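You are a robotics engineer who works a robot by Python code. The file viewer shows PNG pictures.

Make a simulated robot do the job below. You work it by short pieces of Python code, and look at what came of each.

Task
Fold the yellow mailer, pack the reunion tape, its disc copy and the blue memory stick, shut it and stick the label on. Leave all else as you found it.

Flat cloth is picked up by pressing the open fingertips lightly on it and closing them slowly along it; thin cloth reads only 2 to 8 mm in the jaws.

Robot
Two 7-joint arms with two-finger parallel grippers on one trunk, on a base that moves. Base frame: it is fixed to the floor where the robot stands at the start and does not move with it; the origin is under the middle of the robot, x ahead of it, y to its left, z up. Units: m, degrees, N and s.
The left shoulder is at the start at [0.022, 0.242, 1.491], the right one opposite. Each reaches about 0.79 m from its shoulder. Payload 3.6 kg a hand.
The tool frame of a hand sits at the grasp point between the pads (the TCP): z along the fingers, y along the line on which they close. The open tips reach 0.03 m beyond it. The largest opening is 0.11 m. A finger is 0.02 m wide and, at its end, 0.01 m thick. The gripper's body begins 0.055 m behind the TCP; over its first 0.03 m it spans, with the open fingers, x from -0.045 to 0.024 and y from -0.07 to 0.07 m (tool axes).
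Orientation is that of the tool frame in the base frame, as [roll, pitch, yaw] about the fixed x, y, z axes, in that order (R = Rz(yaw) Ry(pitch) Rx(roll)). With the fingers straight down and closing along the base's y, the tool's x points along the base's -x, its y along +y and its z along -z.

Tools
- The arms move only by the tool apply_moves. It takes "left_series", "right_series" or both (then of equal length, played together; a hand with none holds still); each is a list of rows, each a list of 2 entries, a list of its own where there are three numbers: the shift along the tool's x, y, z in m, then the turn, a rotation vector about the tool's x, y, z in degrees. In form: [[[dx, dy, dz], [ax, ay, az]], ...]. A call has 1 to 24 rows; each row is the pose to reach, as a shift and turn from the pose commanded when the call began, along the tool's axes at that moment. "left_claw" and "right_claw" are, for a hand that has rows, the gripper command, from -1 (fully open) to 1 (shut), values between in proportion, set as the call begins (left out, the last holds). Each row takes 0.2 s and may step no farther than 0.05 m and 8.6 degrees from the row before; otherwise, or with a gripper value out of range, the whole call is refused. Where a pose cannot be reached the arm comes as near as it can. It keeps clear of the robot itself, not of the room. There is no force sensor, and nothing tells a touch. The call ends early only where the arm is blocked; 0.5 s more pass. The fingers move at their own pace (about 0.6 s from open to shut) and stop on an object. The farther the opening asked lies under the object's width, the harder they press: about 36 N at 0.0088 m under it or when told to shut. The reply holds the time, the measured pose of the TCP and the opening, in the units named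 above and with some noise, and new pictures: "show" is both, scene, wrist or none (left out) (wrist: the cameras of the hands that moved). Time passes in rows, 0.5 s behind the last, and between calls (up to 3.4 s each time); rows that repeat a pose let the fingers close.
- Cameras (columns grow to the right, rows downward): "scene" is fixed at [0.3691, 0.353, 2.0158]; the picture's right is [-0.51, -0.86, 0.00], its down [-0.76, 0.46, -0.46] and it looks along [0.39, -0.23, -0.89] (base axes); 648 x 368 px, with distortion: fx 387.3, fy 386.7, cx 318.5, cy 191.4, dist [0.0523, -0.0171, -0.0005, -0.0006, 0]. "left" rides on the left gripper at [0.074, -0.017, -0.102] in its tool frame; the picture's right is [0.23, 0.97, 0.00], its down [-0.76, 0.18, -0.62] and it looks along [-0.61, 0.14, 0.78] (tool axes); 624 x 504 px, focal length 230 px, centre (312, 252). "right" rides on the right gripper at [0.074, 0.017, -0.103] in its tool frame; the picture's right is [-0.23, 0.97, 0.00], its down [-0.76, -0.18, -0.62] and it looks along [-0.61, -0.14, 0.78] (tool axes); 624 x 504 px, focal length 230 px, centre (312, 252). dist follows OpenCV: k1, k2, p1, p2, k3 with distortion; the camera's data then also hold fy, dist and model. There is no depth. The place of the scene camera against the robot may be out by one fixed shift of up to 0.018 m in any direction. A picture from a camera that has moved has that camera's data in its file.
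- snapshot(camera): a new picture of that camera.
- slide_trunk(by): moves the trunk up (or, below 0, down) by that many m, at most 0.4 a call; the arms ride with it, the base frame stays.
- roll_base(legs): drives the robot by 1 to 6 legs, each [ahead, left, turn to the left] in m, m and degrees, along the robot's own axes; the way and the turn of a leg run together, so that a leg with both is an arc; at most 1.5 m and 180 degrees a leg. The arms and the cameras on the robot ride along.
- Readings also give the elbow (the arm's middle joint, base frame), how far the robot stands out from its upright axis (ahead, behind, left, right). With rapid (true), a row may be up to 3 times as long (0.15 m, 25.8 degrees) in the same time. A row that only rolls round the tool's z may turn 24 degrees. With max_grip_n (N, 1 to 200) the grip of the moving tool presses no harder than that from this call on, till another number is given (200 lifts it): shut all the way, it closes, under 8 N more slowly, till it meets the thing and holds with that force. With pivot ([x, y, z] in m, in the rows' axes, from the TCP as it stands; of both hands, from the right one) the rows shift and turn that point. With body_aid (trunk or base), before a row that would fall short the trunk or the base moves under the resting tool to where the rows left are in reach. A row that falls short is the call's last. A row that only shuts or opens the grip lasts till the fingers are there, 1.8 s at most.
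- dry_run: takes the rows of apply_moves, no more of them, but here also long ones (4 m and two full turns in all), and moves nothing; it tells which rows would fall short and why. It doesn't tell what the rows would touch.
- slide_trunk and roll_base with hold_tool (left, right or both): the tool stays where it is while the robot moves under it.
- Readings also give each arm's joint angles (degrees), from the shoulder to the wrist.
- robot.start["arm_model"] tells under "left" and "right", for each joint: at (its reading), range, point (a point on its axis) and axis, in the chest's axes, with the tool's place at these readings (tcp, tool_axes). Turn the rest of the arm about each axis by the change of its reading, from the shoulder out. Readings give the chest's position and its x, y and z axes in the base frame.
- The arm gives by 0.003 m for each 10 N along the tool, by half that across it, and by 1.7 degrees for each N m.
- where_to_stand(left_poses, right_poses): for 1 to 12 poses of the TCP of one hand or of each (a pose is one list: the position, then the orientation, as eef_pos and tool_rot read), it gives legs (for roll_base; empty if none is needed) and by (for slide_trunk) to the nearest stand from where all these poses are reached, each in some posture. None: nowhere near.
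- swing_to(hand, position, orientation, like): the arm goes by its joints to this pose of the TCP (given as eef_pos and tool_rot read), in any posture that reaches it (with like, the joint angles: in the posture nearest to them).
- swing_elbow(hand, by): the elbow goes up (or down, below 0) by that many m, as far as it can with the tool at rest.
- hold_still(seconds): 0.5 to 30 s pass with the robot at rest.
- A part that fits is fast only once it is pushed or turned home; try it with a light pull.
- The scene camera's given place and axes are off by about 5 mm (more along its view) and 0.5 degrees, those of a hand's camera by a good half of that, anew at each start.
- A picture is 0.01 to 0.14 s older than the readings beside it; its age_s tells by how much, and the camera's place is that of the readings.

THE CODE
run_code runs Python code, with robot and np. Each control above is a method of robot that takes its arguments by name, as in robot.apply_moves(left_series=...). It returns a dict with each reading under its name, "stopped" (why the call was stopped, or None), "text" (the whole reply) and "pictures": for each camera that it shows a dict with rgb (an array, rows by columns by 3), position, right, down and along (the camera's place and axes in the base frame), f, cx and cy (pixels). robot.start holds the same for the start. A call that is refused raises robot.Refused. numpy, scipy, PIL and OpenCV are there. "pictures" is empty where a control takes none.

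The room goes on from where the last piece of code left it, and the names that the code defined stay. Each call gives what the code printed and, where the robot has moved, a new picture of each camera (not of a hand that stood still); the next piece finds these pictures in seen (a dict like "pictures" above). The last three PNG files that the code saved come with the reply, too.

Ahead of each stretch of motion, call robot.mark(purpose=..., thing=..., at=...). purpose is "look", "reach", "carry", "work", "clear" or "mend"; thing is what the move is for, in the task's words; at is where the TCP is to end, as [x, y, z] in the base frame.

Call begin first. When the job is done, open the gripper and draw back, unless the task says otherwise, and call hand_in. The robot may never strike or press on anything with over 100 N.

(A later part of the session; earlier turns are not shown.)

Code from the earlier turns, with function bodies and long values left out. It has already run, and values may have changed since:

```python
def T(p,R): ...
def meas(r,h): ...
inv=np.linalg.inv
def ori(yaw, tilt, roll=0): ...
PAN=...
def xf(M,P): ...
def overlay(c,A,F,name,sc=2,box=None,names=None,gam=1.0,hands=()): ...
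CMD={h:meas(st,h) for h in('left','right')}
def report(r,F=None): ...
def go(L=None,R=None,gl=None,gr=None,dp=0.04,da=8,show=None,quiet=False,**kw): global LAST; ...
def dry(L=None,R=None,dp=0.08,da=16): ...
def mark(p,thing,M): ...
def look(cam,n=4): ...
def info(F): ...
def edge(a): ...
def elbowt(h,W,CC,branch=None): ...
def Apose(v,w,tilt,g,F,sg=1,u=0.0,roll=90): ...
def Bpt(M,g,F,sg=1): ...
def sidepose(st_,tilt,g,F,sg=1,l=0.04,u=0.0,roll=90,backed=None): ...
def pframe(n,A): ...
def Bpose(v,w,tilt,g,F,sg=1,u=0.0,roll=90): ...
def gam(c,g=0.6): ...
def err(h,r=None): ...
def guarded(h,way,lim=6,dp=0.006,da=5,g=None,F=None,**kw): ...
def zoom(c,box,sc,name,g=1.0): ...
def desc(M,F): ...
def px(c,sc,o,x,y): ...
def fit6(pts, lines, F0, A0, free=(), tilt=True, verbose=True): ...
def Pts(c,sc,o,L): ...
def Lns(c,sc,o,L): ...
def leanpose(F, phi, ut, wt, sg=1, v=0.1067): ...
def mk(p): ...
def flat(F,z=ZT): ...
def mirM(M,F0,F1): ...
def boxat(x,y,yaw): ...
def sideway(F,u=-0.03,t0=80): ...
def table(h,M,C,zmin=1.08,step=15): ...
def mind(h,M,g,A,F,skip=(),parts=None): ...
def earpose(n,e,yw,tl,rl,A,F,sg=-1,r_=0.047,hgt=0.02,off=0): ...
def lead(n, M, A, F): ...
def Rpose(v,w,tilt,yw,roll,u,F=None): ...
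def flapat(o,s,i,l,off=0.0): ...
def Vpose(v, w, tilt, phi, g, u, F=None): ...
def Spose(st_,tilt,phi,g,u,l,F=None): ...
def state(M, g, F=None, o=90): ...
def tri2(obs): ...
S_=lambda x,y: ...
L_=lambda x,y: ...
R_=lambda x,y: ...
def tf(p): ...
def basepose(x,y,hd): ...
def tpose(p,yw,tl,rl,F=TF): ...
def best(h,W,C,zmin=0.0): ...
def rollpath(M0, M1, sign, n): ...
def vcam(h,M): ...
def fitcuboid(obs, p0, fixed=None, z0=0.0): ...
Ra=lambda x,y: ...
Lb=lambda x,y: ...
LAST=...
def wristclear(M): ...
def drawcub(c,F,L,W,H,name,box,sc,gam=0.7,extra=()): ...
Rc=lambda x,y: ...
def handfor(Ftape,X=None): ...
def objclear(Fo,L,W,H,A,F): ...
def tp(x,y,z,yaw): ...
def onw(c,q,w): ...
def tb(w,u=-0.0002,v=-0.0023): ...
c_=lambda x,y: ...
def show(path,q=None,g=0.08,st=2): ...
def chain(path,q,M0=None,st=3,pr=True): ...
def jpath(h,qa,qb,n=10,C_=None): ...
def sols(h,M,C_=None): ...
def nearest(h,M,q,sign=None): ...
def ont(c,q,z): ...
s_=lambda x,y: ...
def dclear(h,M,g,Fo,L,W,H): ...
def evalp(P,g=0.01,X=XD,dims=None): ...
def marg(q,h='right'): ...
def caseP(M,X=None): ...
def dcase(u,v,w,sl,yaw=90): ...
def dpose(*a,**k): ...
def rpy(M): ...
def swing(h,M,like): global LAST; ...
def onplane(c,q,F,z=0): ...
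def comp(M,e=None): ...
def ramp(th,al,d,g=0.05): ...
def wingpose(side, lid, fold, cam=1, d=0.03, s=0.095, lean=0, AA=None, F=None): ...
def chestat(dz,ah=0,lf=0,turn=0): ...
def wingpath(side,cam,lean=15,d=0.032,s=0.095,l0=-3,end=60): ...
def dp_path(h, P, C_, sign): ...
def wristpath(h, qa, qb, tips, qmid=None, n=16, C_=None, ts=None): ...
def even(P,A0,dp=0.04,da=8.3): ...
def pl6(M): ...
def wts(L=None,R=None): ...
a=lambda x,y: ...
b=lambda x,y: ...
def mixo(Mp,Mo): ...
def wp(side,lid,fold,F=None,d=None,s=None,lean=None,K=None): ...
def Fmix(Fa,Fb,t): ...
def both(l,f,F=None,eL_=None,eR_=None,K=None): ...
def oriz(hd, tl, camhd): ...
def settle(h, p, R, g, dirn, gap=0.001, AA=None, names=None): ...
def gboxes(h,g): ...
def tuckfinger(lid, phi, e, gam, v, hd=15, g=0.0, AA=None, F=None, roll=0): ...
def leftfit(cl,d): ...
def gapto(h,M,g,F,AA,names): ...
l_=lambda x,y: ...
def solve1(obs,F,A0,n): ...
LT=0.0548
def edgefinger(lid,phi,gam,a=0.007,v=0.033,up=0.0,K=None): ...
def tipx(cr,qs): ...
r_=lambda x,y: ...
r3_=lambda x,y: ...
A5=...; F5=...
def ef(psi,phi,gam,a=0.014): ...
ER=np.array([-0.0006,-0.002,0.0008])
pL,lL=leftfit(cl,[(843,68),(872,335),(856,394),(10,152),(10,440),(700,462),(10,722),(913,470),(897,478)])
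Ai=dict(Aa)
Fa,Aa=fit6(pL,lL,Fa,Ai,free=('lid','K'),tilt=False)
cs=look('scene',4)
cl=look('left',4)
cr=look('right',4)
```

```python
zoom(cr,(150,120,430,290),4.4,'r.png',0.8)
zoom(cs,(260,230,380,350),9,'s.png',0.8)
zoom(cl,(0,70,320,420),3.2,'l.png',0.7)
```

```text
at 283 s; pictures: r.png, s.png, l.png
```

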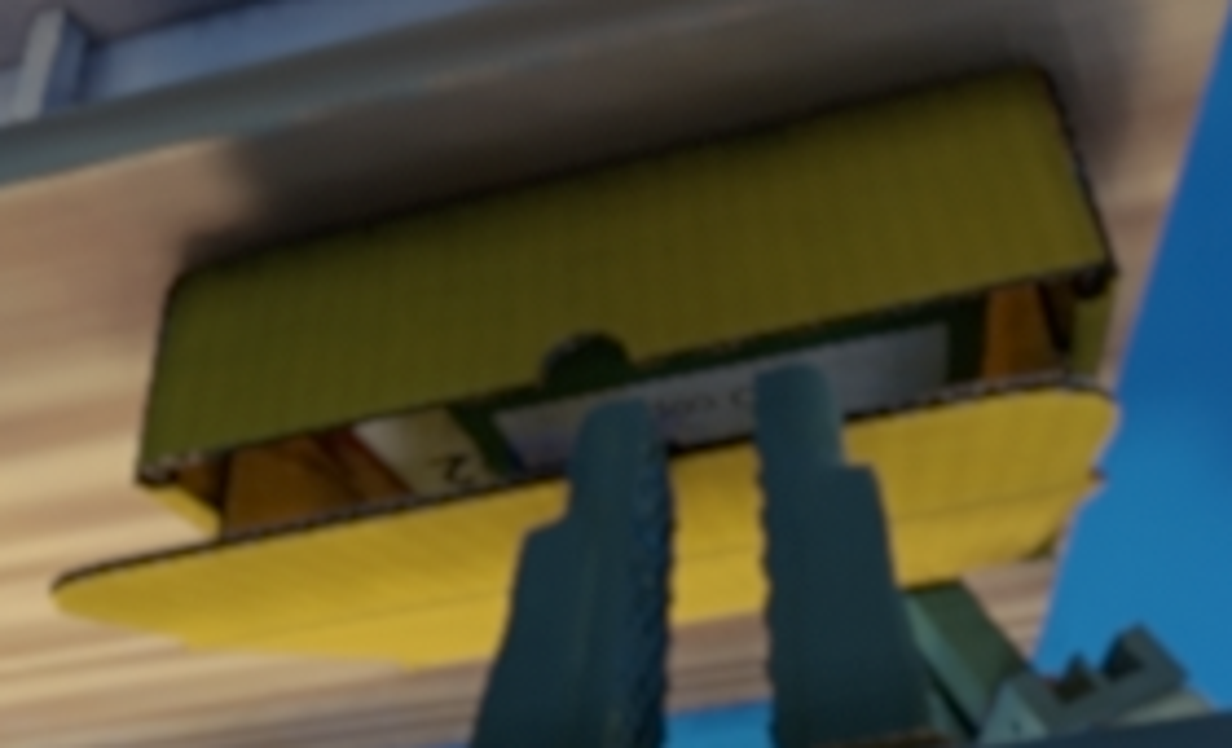

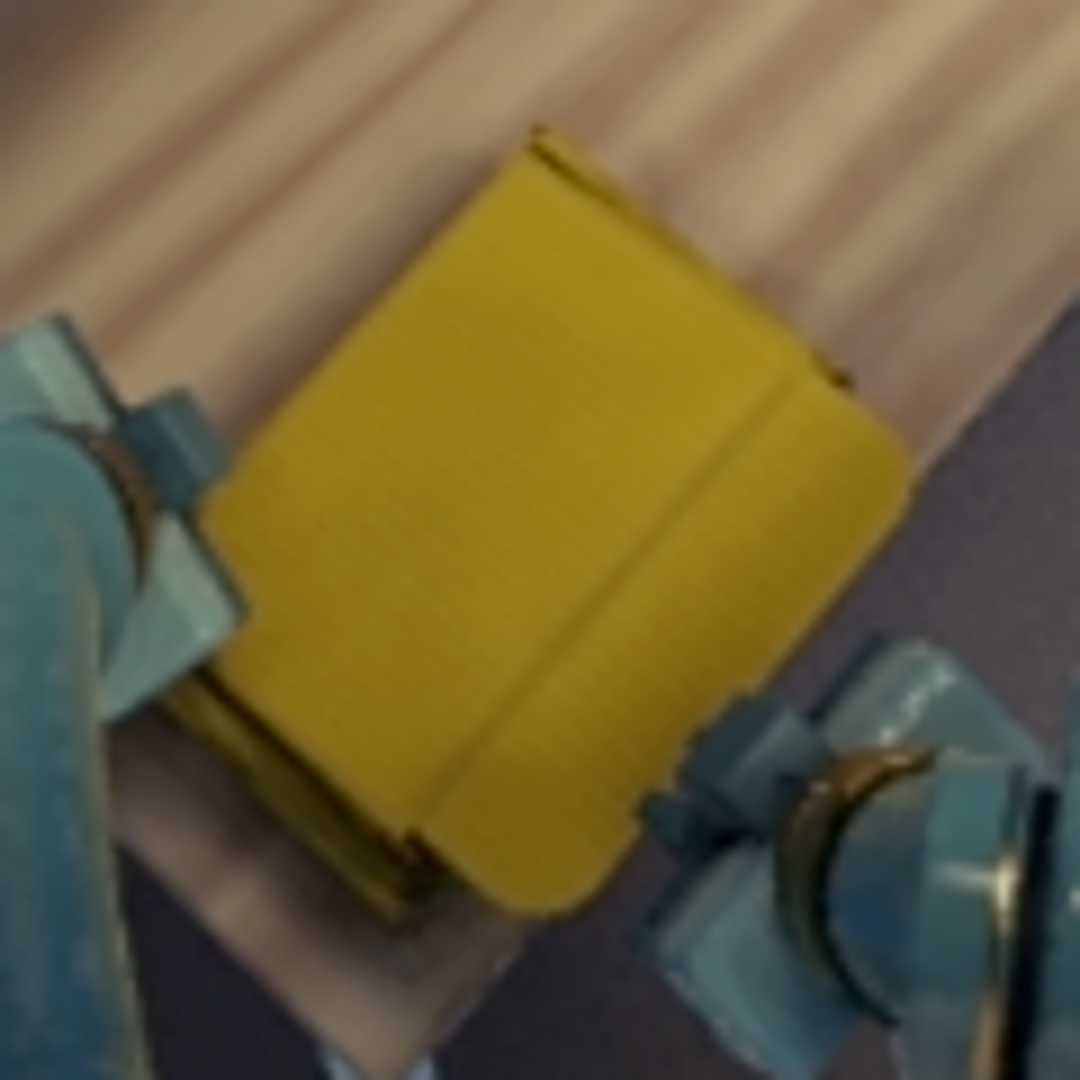

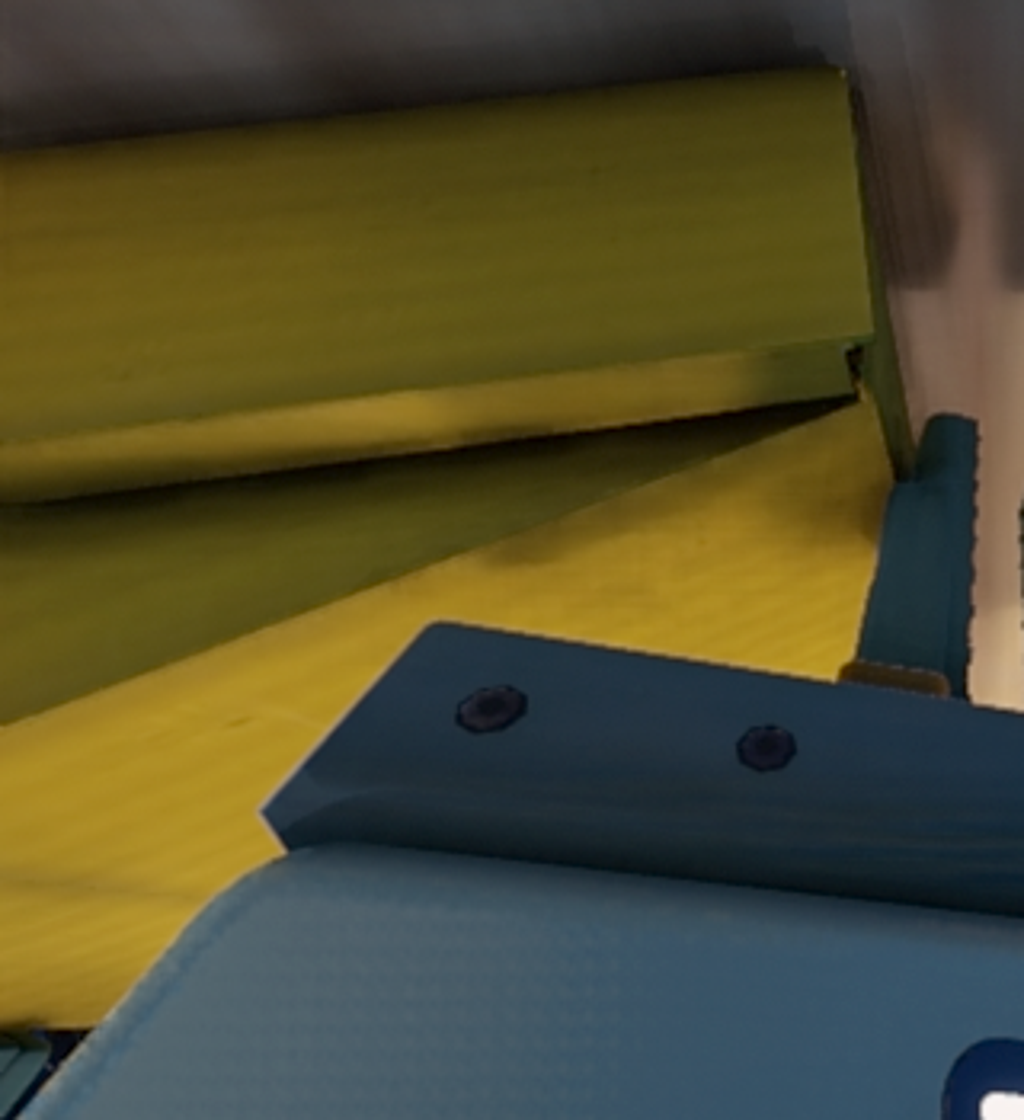

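```python
r_=lambda x,y:px(cr,4.4,(150,120),x,y)
s_=lambda x,y:px(cs,9,(260,230),x,y)
l_=lambda x,y:px(cl,3.2,(0,70),x,y)
TIP=0.262+LT
ptsR=[(cr,r_(176,282),'oR',(-0.0685,-0.11,-0.0012)),(cr,r_(1040,68),'oL',(-0.0685,0.11,-0.0012)),(cr,r_(138,480),'oR',(-0.0685,-0.173,-0.0012)),(cr,r_(1115,268),'oL',(-0.0685,0.173,-0.0012)),
      (cr,r_(185,645),'lid',(0.262,-0.099,-0.0012)),(cr,r_(1103,478),'lid',(0.262,0.099,-0.0012))]
lnsR=[(cr,r_(*q),'F',(-0.1285,-0.1,-0.0012),(-0.1285,0.1,-0.0012)) for q in[(250,443),(1000,283)]]+[(cr,r_(*q),'tuck',(TIP,-0.1,0),(TIP,0.1,0)) for q in[(220,540),(1000,385)]]+[(cr,r_(*q),'tuck',(0.262,-0.1,-0.0012),(0.262,0.1,-0.0012)) for q in[(300,613),(500,572),(930,515)]]
A0=dict(A5);A0.update(K=90,lid=74,tuck=5)
FR,AR=fit6(ptsR,lnsR,F5,A0,free=('F','lid','tuck'),tilt=False);info(FR)
ptsS=[(cs,s_(805,360),'lid',(0.262,-0.099,-0.0012)),(cs,s_(410,838),'lid',(0.262,0.099,-0.0012)),(cs,s_(535,152),'lid',(0.13,-0.099,-0.0012)),(cs,s_(540,122),'sR',(0.066,-0.173,-0.0012))]
lnsS=[(cs,s_(*q),'tuck',(TIP,-0.1,0),(TIP,0.1,0)) for q in[(870,560),(770,680),(622,858)]]+[(cs,s_(*q),'lid',(0.13,-0.1,-0.0012),(0.13,0.1,-0.0012)) for q in[(260,440),(440,245)]]
FS,AS=fit6(ptsS,lnsS,F5,A0,free=('lid','tuck'),tilt=False);info(FS)
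Fj,Aj=fit6(ptsR+ptsS,lnsR+lnsS,F5,A0,free=('F','lid','tuck'),tilt=False);info(Fj)
overlay(cr,AR,FR,'r.png',4.4,(150,120,430,290),gam=0.8)
overlay(cs,AS,FS,'s.png',9,(260,230,380,350),gam=0.8)
print(tipx(cr,[r_(220,540),r_(500,480),r_(700,445),r_(1000,385)]))
```

```text
shift mm [ 6.4  2.9 -0. ] yaw/rx/ry [-0.28  0.   -0.  ] {'F': 85.6, 'lid': 73.0, 'tuck': 4.1} res [-0.1 -1.7 -0.3 -0.2 -1.5  0.7  1.7  1.7  0.8 -1.1 -1.1 -1.   0.1 -0.1  0.1 -0.1 -1.8 -3.2  3. ]
yaw 17.4 centre in table frame [ 0.103  -0.1512  0.0008]
shift mm [ 2.3  6.9 -0. ] yaw/rx/ry [ 0.46 -0.    0.  ] {'lid': 72.6, 'tuck': 5.6} res [ 1.2 -0.3 -0.4  0.2 -1.4 -0.   1.1  0.5 -0.2 -0.   0.2 -0.2 -0.3]
yaw 18.1 centre in table frame [ 0.0989 -0.1474  0.0008]
shift mm [5.3 3.3 0. ] yaw/rx/ry [-0.19  0.   -0.  ] {'F': 86.5, 'lid': 72.9, 'tuck': 4.2} res [-0.4 -2.2  0.1 -1.4 -1.9  0.2  2.3  0.7  0.5 -1.  -0.5 -1.3  1.3 -1.4 -0.8 -1.6 -0.9 -1.4  1.6 -0.9  0.  -0.   0.1  0.2 -1.8 -3.1  3.1 -1.3 -1.4 -1.5 -1.6
 -1.3]
yaw 17.5 centre in table frame [ 0.102  -0.1509  0.0008]
(array([[-0.0018, -0.0828,  0.031 ],
       [-0.0014, -0.0342,  0.031 ],
       [-0.0025, -0.0024,  0.031 ],
       [-0.0027,  0.0426,  0.031 ]]), np.float64(-0.0023))
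at 283 s; pictures: r.png, s.png
```

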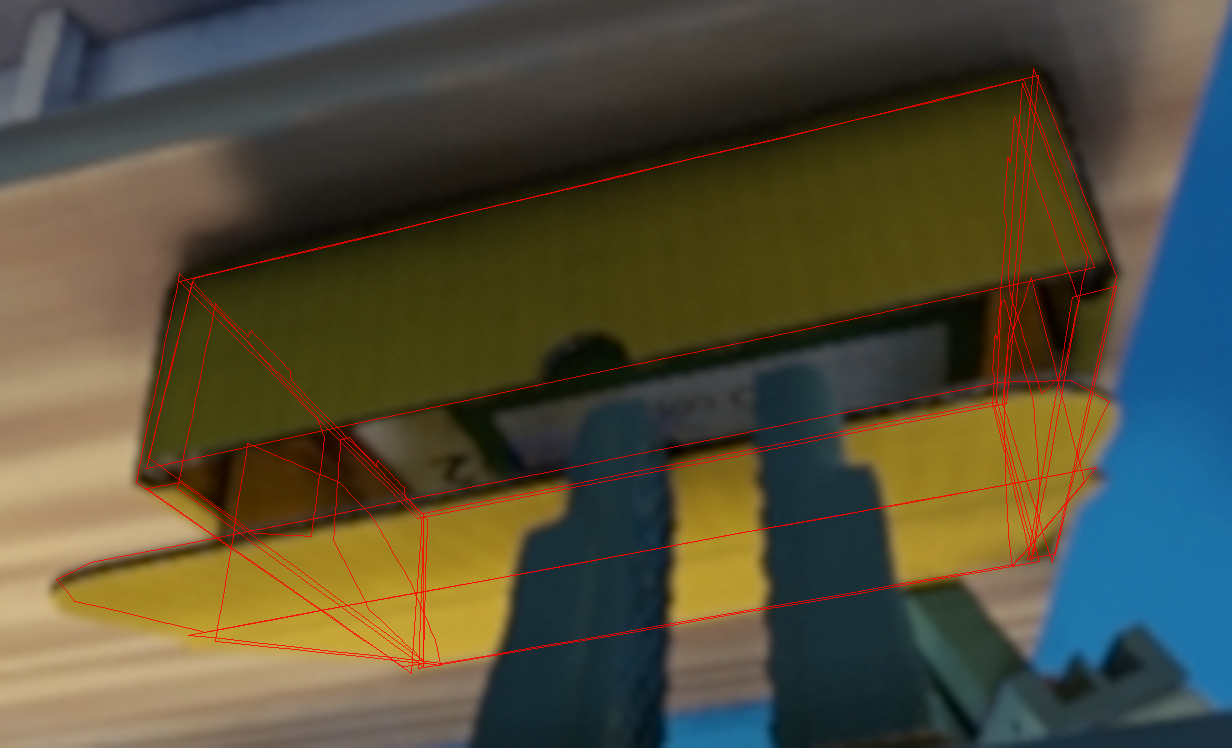

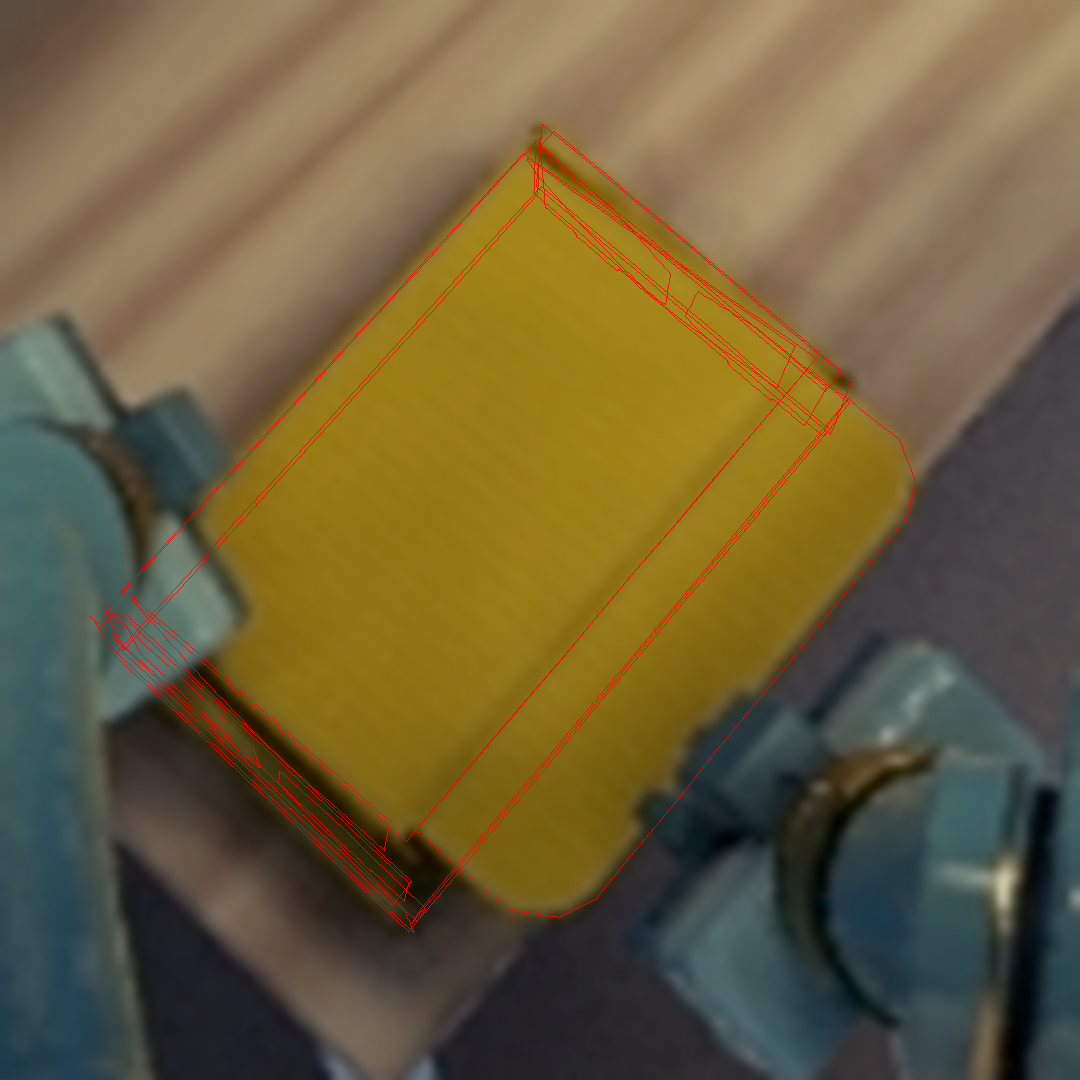

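```python
BOX=FR;A=dict(AR);Bi=inv(BOX);print('ER',ER)
CP=np.array([-0.003,0,0.031])
def cpose(Pb,gam,cp=CP):
    R=BOX[:3,:3]@ori(0,90-gam,0);return T(xf(BOX,Pb)[0]-R@cp,R)
P0c=xf(Bi,xf(CMD['right'],CP))[0];P0m=xf(Bi,xf(meas(LAST,'right'),CP))[0]
tipm=xf(pframe('tuck',A),[TIP,0.03,0])[0];Hh=xf(pframe('lid',A),[0.13,0.03,0])[0];print(P0c,P0m,tipm,Hh)
def polar(P): d=P-Hh;return np.hypot(d[0],d[2]),np.degrees(np.arctan2(d[2],-d[0]))
def unpolar(d,al,v=None): return np.array([Hh[0]-d*np.cos(np.radians(al)),P0c[1] if v is None else v,Hh[2]+d*np.sin(np.radians(al))])
d0,al0=polar(P0c);print(d0,al0,polar(P0m),polar(tipm))
W=[cpose(unpolar(d0-dd,al0-da_),g) for dd,da_,g in[(0.002,0,56),(0.004,0.2,49),(0.007,1.2,45),(0.010,2.8,45),(0.013,4.5,45)]]
for M in W: print(desc(M,BOX))
print(dry(R=W))
W2=[ef(p,f,45,a=0.013)[0] for p,f in[(26,60),(28,80),(27,104),(23,104)]]
print(dry(R=W+W2))
```

```text
ER [-0.0006 -0.002   0.0008]
[-0.1103  0.0315  0.1108] [-0.1141  0.0322  0.1131] [-0.1129  0.03    0.1117] [0.0667 0.03   0.061 ]
0.18385241905223704 15.71065833445893 (np.float64(0.18815209428887048), np.float64(16.06609143548609)) (np.float64(0.18662826204685581), np.float64(15.754654599705935))
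tip [-0.111  0.032  0.109] tilt 34 head -0 xaxis [-0.83  0.   -0.56]
tip [-0.11   0.032  0.108] tilt 41 head -0 xaxis [-0.75  0.   -0.66]
tip [-0.107  0.032  0.104] tilt 45 head -0 xaxis [-0.71  0.   -0.71]
tip [-0.106  0.032  0.098] tilt 45 head -0 xaxis [-0.71  0.   -0.71]
tip [-0.104  0.032  0.093] tilt 45 head -0 xaxis [-0.71  0.   -0.71]
5 rows: every row is in reach
None
9 rows: every row is in reach
None
at 283 s; pictures: scene
```

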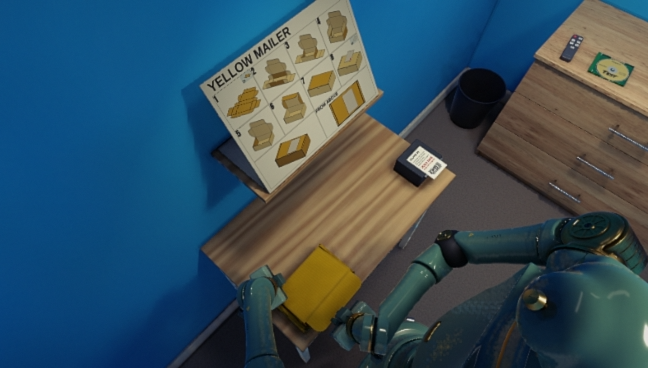

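```python
mark('work','yellow mailer: tuck flap',W[-1])
r=go(R=W,dp=0.004,da=4)
cr=look('right',3);cl=look('left',3);cs=look('scene',3)
zoom(cr,(130,110,450,330),3.8,'r.png',0.8);zoom(cl,(0,70,320,420),2.4,'l.png',0.7);zoom(cs,(260,230,380,350),7,'s.png',0.8)
```

```text
left tip [0.0901 0.0565 0.0409] err mm [ 8.7 -0.9 -1.5] deg 0.9 w 0.0103 q [ 62.  21. -94.  51. 110. -50. -72.] elb t 0.29 z 1.19
right tip [-0.1134  0.0314  0.093 ] err mm [-9.7 -0.2  0.2] deg 1.2 w 0.0142 q [  37.   -5.  -97.   87.   28. -114.  134.] elb t -0.23 z 1.09
t 285.1 stopped None
at 285 s; pictures: scene, right, r.png, l.png, s.png
```

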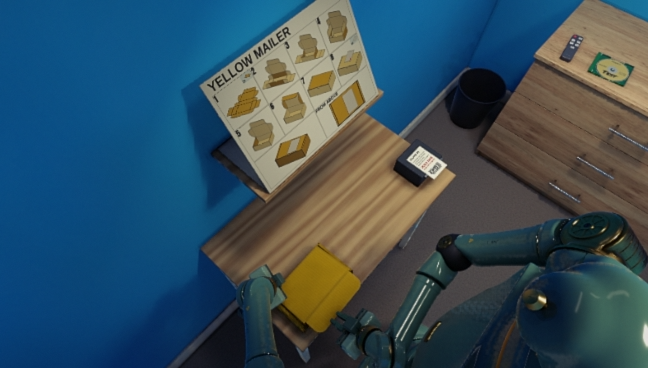

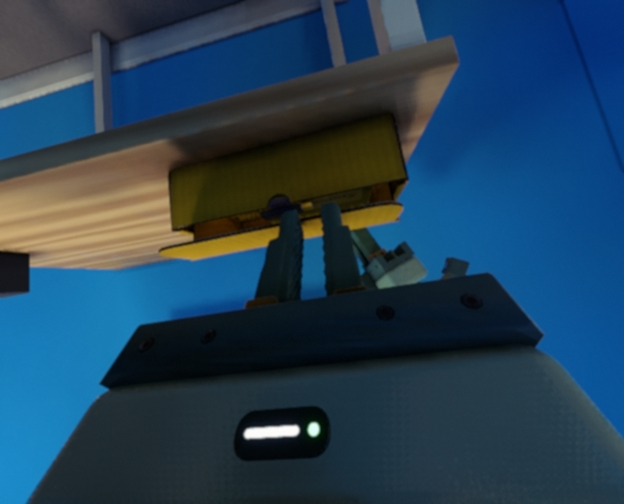

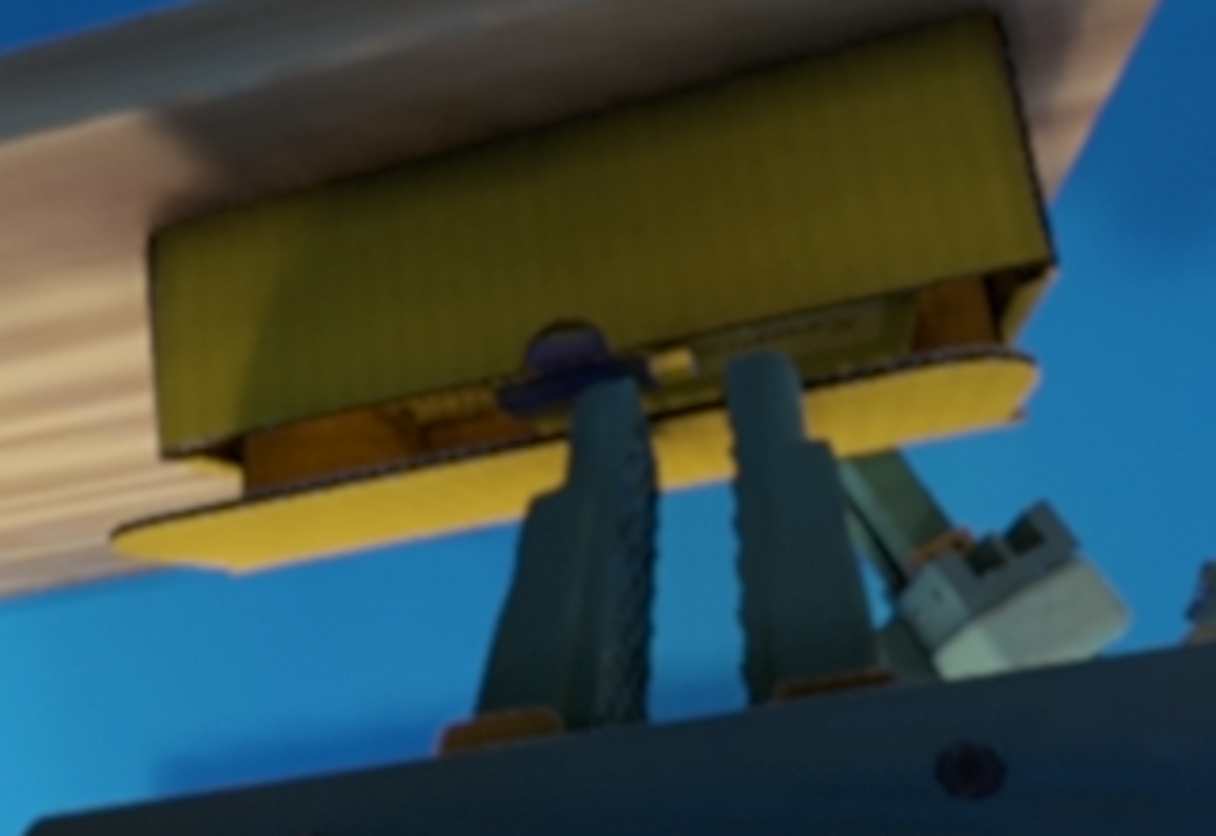

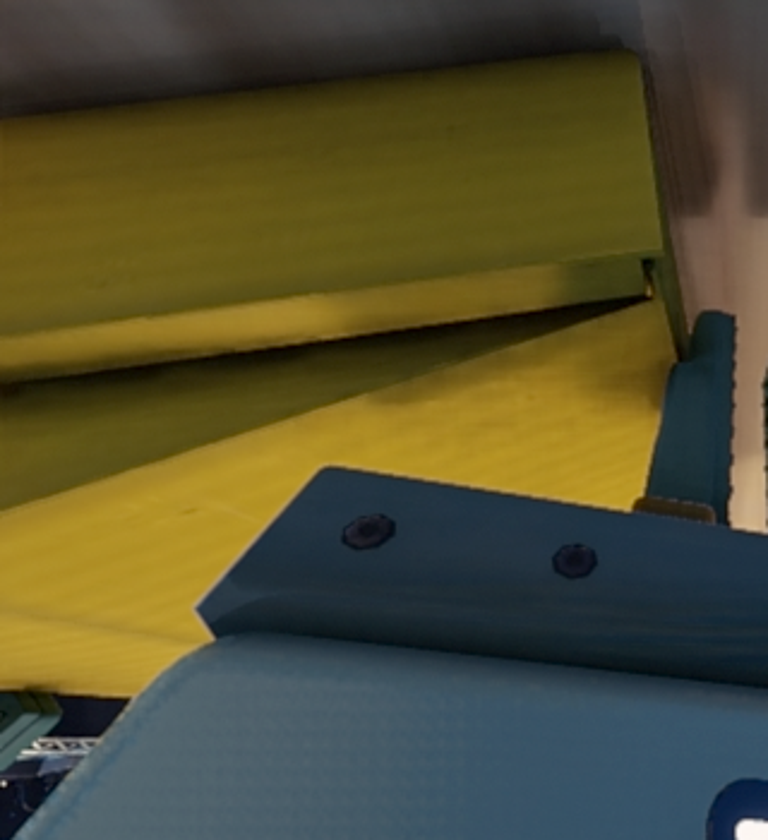

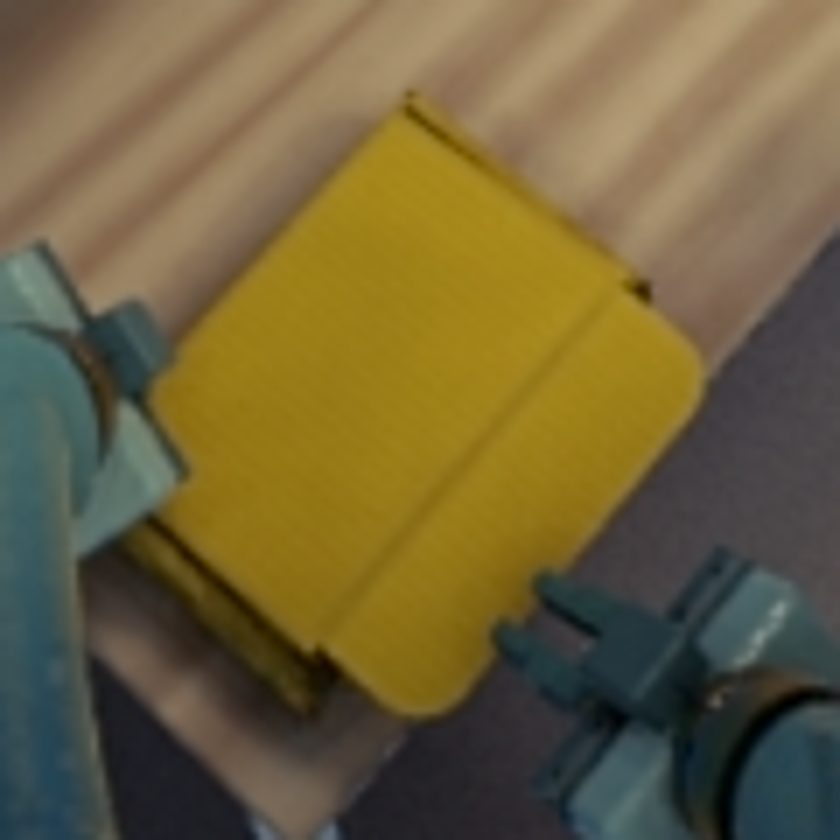

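```python
r_=lambda x,y:px(cr,3.8,(130,110),x,y)
s_=lambda x,y:px(cs,7,(260,230),x,y)
ptsR=[(cr,r_(152,238),'oR',(-0.0685,-0.11,-0.0012)),(cr,r_(995,14),'oL',(-0.0685,0.11,-0.0012)),(cr,r_(162,457),'oR',(-0.0685,-0.173,-0.0012)),(cr,r_(1056,262),'oL',(-0.0685,0.173,-0.0012)),
      (cr,r_(232,574),'lid',(0.262,-0.099,-0.0012)),(cr,r_(1026,420),'lid',(0.262,0.099,-0.0012))]
lnsR=[(cr,r_(*q),'F',(-0.1285,-0.1,-0.0012),(-0.1285,0.1,-0.0012)) for q in[(280,426),(950,282)]]+[(cr,r_(*q),'tuck',(TIP,-0.1,0),(TIP,0.1,0)) for q in[(250,498),(500,448),(900,366)]]+[(cr,r_(*q),'tuck',(0.262,-0.1,-0.0012),(0.262,0.1,-0.0012)) for q in[(300,562),(500,522),(700,484),(950,435)]]
FR,AR=fit6(ptsR,lnsR,BOX,A,free=('F','lid','tuck'),tilt=False);info(FR)
overlay(cr,AR,FR,'r.png',3.8,(130,110,450,330),gam=0.8)
print(tipx(cr,[r_(250,498),r_(500,448),r_(690,410),r_(900,366)]))
Pm=xf(inv(FR),xf(meas(LAST,'right'),CP))[0];print(Pm,polar(Pm), xf(pframe('tuck',AR),[TIP,0.03,0])[0])
```

```text
shift mm [ 4.9  0.4 -0. ] yaw/rx/ry [ 0.9 -0.  -0. ] {'F': 87.5, 'lid': 76.5, 'tuck': 14.2} res [-0.  -1.1 -0.6 -0.6 -0.4  1.1  1.4  1.   0.9 -0.3 -1.1  0.6 -0.4  0.3 -0.3  0.1  0.2  0.5 -0.   0.1 -0.3]
yaw 18.3 centre in table frame [ 0.1079 -0.1508  0.0008]
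(array([[ 0.0013, -0.0842,  0.031 ],
       [ 0.0009, -0.0346,  0.031 ],
       [ 0.0007,  0.0003,  0.031 ],
       [ 0.0008,  0.0364,  0.031 ]]), np.float64(0.0008))
[-0.1149  0.0328  0.0944] (np.float64(0.18461924319837417), np.float64(10.40981901141642)) [-0.1161  0.03    0.0912]
at 285 s; pictures: r.png
```

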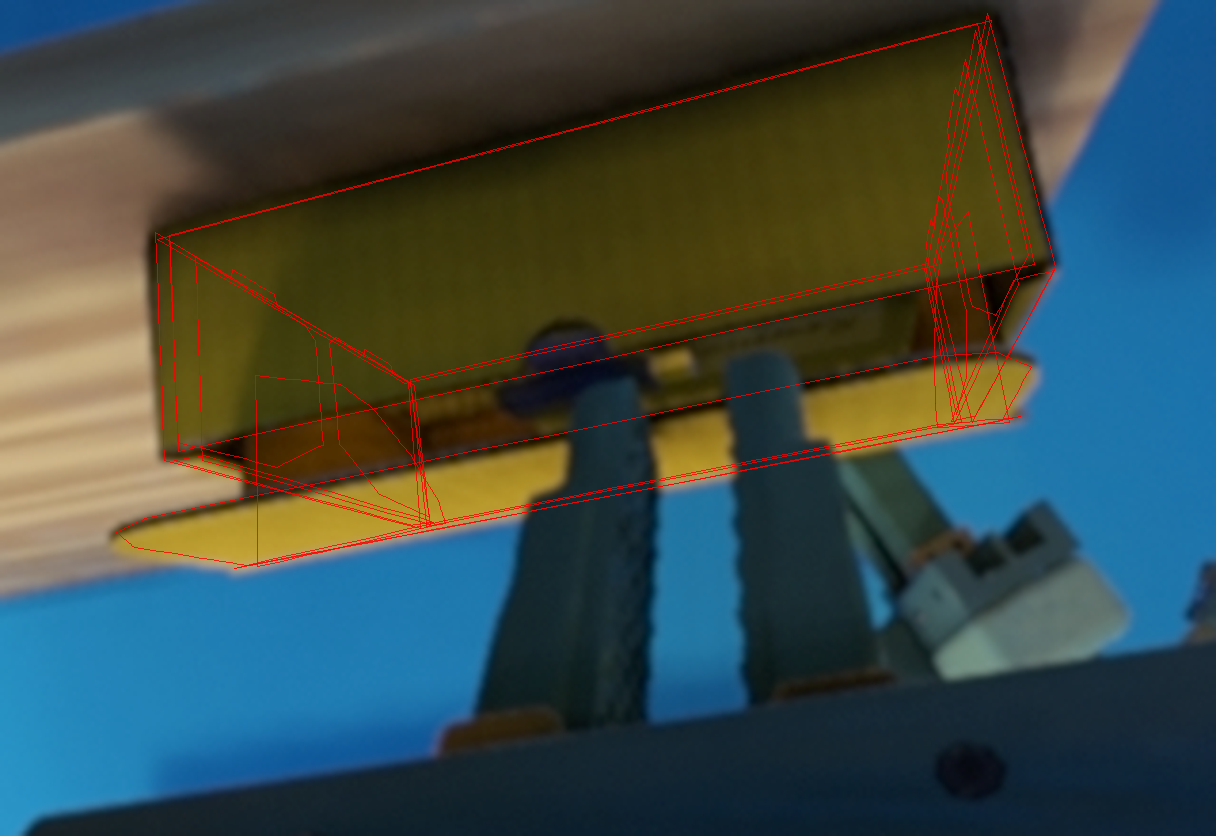

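```python
CP=np.array([0.001,0,0.031])
Pc=xf(Bi,xf(CMD['right'],CP))[0];d1,al1=polar(Pc);print(d1,al1)
W=[cpose(unpolar(d,al),g,CP) for d,al,g in[(d1-0.004,al1,41),(d1-0.010,al1+0.3,38),(d1-0.020,al1+0.5,38)]]
dry(R=W)
mark('work','yellow mailer: tuck flap',W[-1])
r=go(R=W,dp=0.004,da=3)
cr=look('right',3);cl=look('left',3);cs=look('scene',3)
zoom(cr,(130,80,450,300),3.8,'r.png',0.8);zoom(cl,(0,70,320,420),2.4,'l.png',0.7);zoom(cs,(260,230,380,350),7,'s.png',0.8)
```

```text
0.17310890621157923 10.1102930298161
3 rows: every row is in reach
left tip [0.0869 0.055  0.0425] err mm [ 5.4 -2.4  0.1] deg 0.4 w 0.0111 q [ 63.  21. -95.  51. 110. -50. -71.] elb t 0.29 z 1.19
right tip [-0.0868  0.0302  0.0899] err mm [-2.9 -1.4 -0.7] deg 0.9 w 0.0142 q [  40.   -5. -102.   82.   22. -110.  137.] elb t -0.22 z 1.10
t 286.9 stopped None
at 287 s; pictures: scene, right, r.png, l.png, s.png
```

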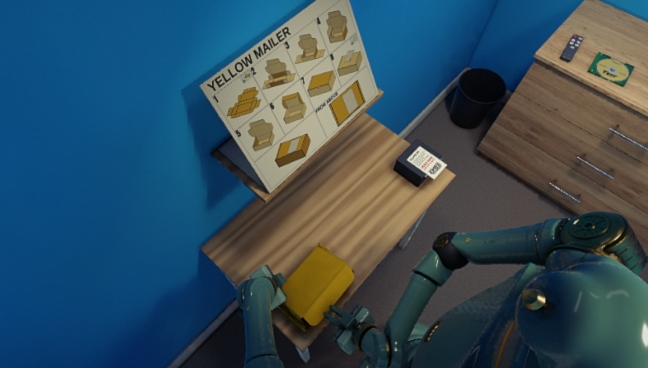

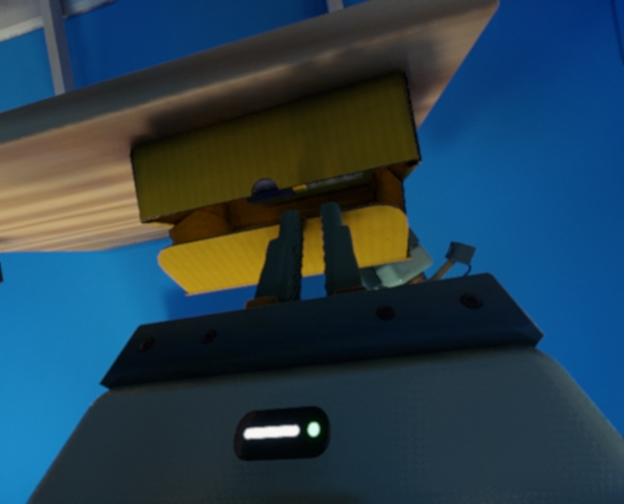

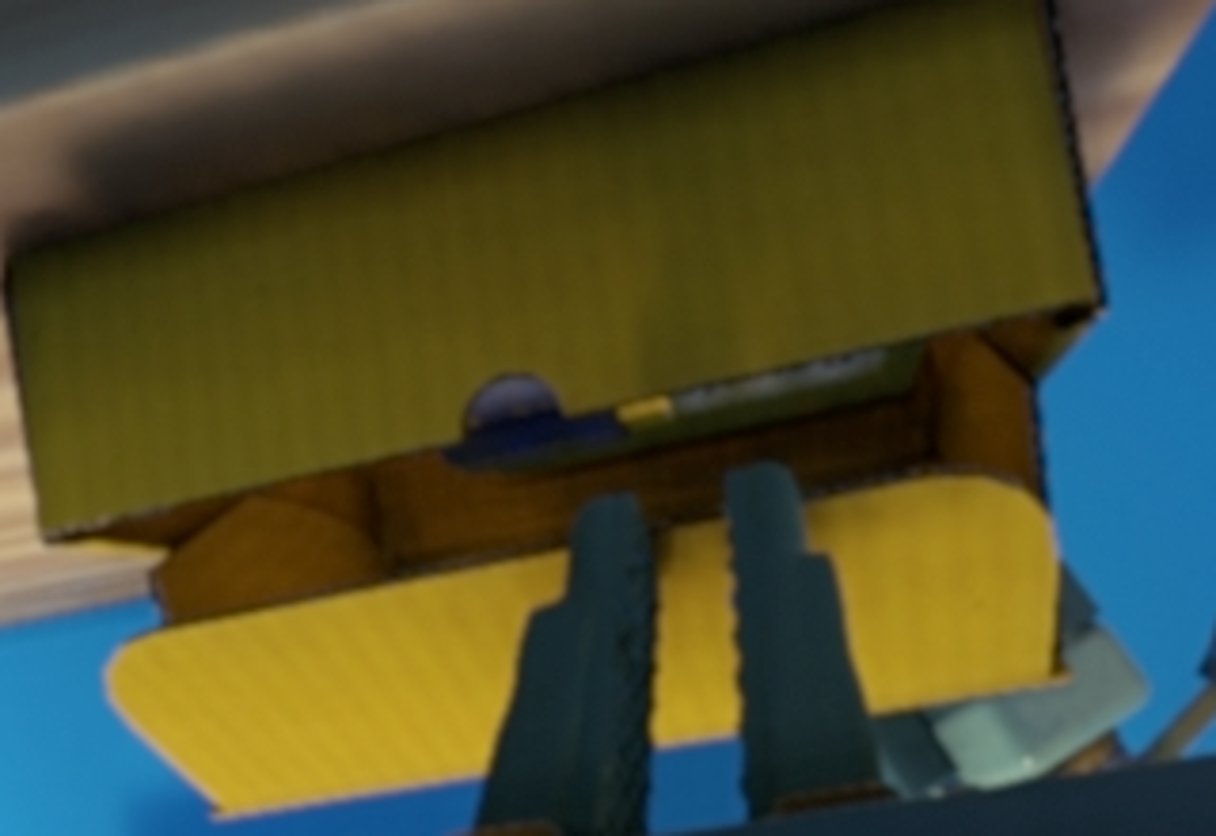

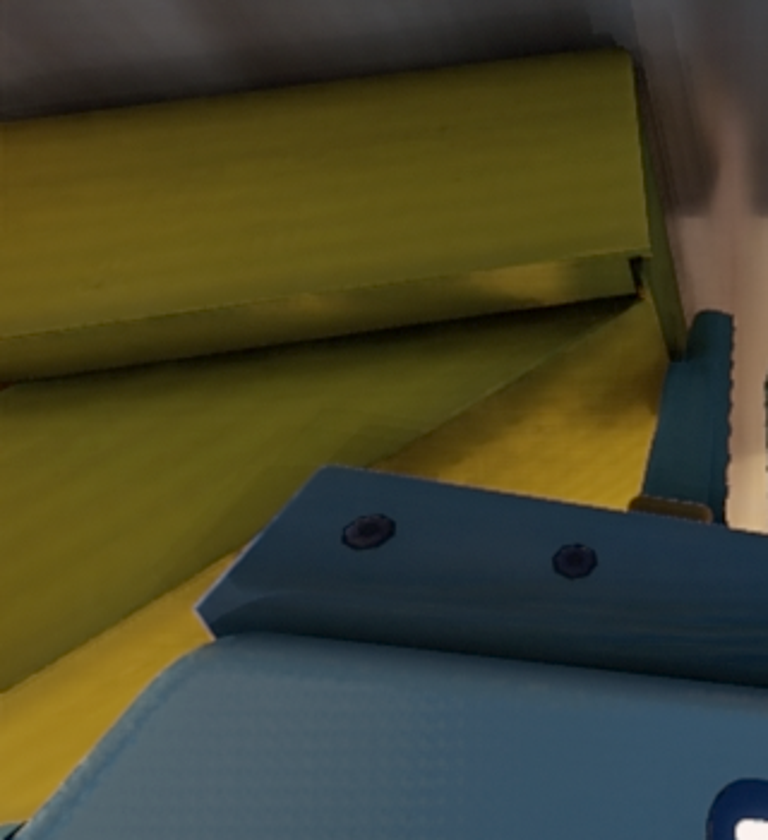

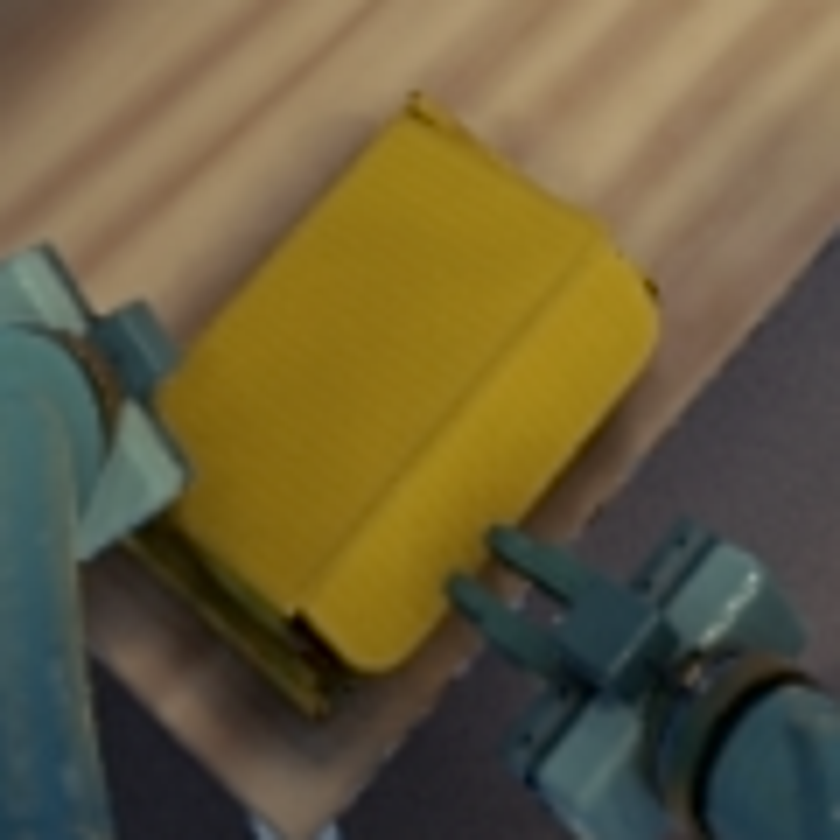

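```python
r_=lambda x,y:px(cr,3.8,(130,80),x,y)
ptsR=[(cr,r_(8,260),'oR',(-0.0685,-0.11,-0.0012)),(cr,r_(1045,-32),'oL',(-0.0685,0.11,-0.0012)),(cr,r_(44,542),'oR',(-0.0685,-0.173,-0.0012)),(cr,r_(1106,308),'oL',(-0.0685,0.173,-0.0012)),
      (cr,r_(213,820),'lid',(0.262,-0.099,-0.0012)),(cr,r_(1070,683),'lid',(0.262,0.099,-0.0012))]
lnsR=[(cr,r_(*q),'F',(-0.1285,-0.1,-0.0012),(-0.1285,0.1,-0.0012)) for q in[(250,492),(950,335)]]+[(cr,r_(*q),'tuck',(TIP,-0.1,0),(TIP,0.1,0)) for q in[(200,618),(500,557),(900,476)]]+[(cr,r_(*q),'tuck',(0.262,-0.1,-0.0012),(0.262,0.1,-0.0012)) for q in[(300,807),(450,782),(700,742),(950,703)]]
FR,AR=fit6(ptsR,lnsR,FR,dict(AR,lid=60,tuck=70),free=('F','lid','tuck'),tilt=False);info(FR)
overlay(cr,AR,FR,'r.png',3.4,(110,60,450,310),gam=0.8)
print(tipx(cr,[r_(200,618),r_(500,557),r_(690,520),r_(900,476)]))
Pm=xf(inv(FR),xf(meas(LAST,'right'),CP))[0];print(Pm,polar(Pm), xf(pframe('tuck',AR),[TIP,0.03,0])[0]); print(xf(Bi,FR[:3,3]))
print('wall top',xf(pframe('F',AR),[[-0.1285,0.03,0.0012],[-0.1285,0.03,-0.0012]]))
```

```text
shift mm [-3.  -1.9  0. ] yaw/rx/ry [-0.11  0.    0.  ] {'F': 90.6, 'lid': 58.9, 'tuck': 82.0} res [-0.6 -0.5 -1.8  0.2 -0.2 -0.3  1.5 -0.9  1.6 -0.3 -0.6  0.1  0.2 -0.2  0.4  0.  -0.3  0.3  0.  -0.   0.3]
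yaw 18.2 centre in table frame [ 0.105  -0.1528  0.0008]
(array([[ 0.0016, -0.095 ,  0.031 ],
       [ 0.0014, -0.0353,  0.031 ],
       [ 0.0009, -0.0006,  0.031 ],
       [ 0.001 ,  0.0353,  0.031 ]]), np.float64(0.0011))
[-0.0882  0.033   0.0885] (np.float64(0.15727730455621997), np.float64(10.053339487850396)) [-0.0798  0.03    0.087 ]
[[ 0.0019 -0.0016  0.    ]]
wall top [[-0.0642  0.03    0.0605]
 [-0.0666  0.03    0.0605]]
at 287 s; pictures: r.png
```

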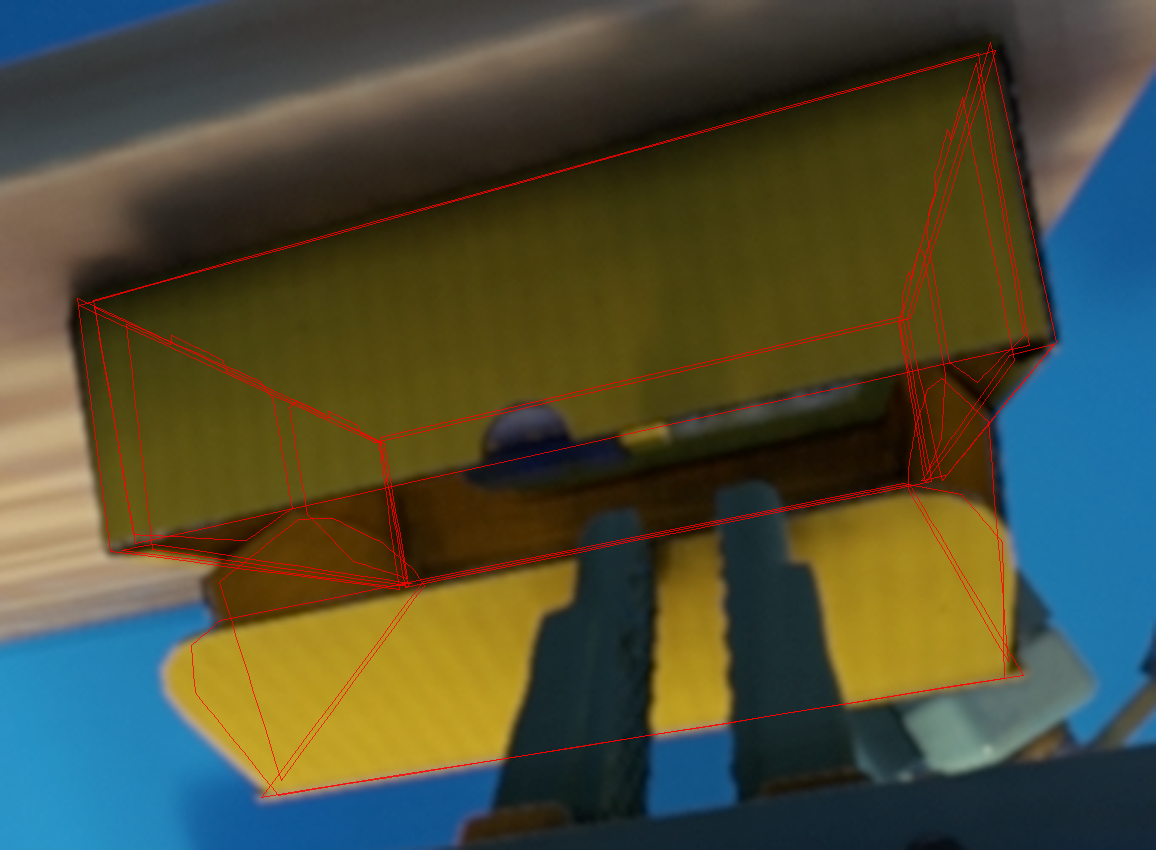

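```python
BOX=FR;Bi=inv(BOX);A=dict(AR);A.update(tuck=73,F=88)
report(LAST)
print(desc(ef(31,73,38,a=0.009)[0],BOX),desc(meas(LAST,'right'),BOX),desc(CMD['right'],BOX))
EL=np.array([-0.0035,-0.0014,-0.0003])
def eff(psi,phi,gam,a=0.009,e=EL): return comp(edgefinger(180-A['K']-psi,phi,gam,a=a,v=0.032)[0],e)
def tuckpt(psi,phi): 
    AA=dict(A,lid=180-A['K']-psi,tuck=phi);return xf(pframe('tuck',AA),[TIP,0,-0.0012])[0][[0,2]]
S=[(31,82,47),(30.5,91,57),(29.5,99,67),(28,107,76)]
W=[eff(*s) for s in S]
W2=[eff(*s) for s in[(23,106,79),(19.5,104,80)]]
for s,M in zip(S+[(23,106,79),(19.5,104,80)],W+W2): print(s,desc(M,BOX),tuckpt(*s[:2]), 'B',xf(Bi@M,[0.01,0,0.03])[0])
dry(R=W+W2)
print([j['range'] for j in robot.start['arm_model']['right']['joints']] if 'joints' in robot.start['arm_model']['right'] else robot.start['arm_model']['right'].keys())
```

```text
left tip [0.0857 0.0554 0.0425] err mm [ 5.4 -2.5  0.1] deg 0.4 w 0.0111 q [ 63.  21. -95.  51. 110. -50. -71.] elb t 0.29 z 1.19
right tip [-0.0883  0.033   0.0899] err mm [-2.9 -1.3 -0.7] deg 0.9 w 0.0142 q [  40.   -5. -102.   82.   22. -110.  137.] elb t -0.22 z 1.10
t 286.9 stopped None
tip [-0.086  0.033  0.094] tilt 52 head -0 xaxis [-0.62  0.   -0.79] tip [-0.088  0.033  0.09 ] tilt 51 head -1 xaxis [-0.62 -0.   -0.78] tip [-0.085  0.034  0.091] tilt 52 head -1 xaxis [-0.62  0.01 -0.79]
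(31, 82, 47) tip [-0.078  0.033  0.09 ] tilt 43 head -0 xaxis [-0.73  0.   -0.68] [-0.0808  0.0875] B [-0.085   0.0334  0.0827]
(30.5, 91, 57) tip [-0.073  0.033  0.086] tilt 33 head -0 xaxis [-0.84  0.   -0.54] [-0.0739  0.0814] B [-0.0818  0.0334  0.0804]
(29.5, 99, 67) tip [-0.069  0.033  0.082] tilt 23 head -0 xaxis [-0.92  0.   -0.39] [-0.0673  0.0757] B [-0.0783  0.0334  0.0785]
(28, 107, 76) tip [-0.064  0.033  0.079] tilt 14 head -0 xaxis [-0.97  0.   -0.24] [-0.0602  0.0702] B [-0.074   0.0334  0.0765]
(23, 106, 79) tip [-0.066  0.033  0.069] tilt 11 head -0 xaxis [-0.98 -0.   -0.19] [-0.0614  0.0592] B [-0.0762  0.0334  0.0666]
(19.5, 104, 80) tip [-0.068  0.033  0.061] tilt 10 head 0 xaxis [-0.98 -0.   -0.17] [-0.0629  0.0515] B [-0.078   0.0334  0.0593]
6 rows: every row is in reach
dict_keys(['at', 'range', 'point', 'axis', 'slides', 'tcp', 'tool_axes'])
at 287 s; pictures: scene
```

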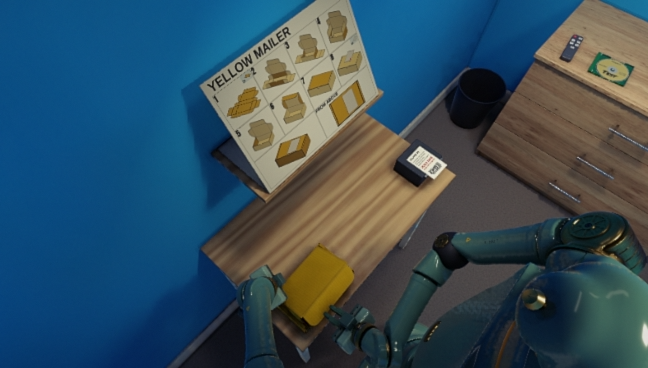

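```python
mark('work','yellow mailer: tuck flap',W[-1])
r=go(R=W,dp=0.006,da=5)
cr=look('right',3);cl=look('left',3);cs=look('scene',3)
zoom(cr,(110,100,470,330),3.4,'r.png',0.8);zoom(cl,(0,70,320,420),2.4,'l.png',0.7);zoom(cs,(260,230,380,350),7,'s.png',0.8)
```

```text
left tip [0.0854 0.0553 0.0425] err mm [ 5.1 -2.6  0.1] deg 0.4 w 0.0112 q [ 63.  21. -95.  52. 110. -50. -71.] elb t 0.29 z 1.19
right tip [-0.0686  0.0319  0.0784] err mm [-4.3 -1.5 -0.5] deg 0.4 w 0.0142 q [  48.   -6.  -83.   73.   61. -101.  109.] elb t -0.22 z 1.13
t 288.8 stopped None
at 289 s; pictures: scene, right, r.png, l.png, s.png
```

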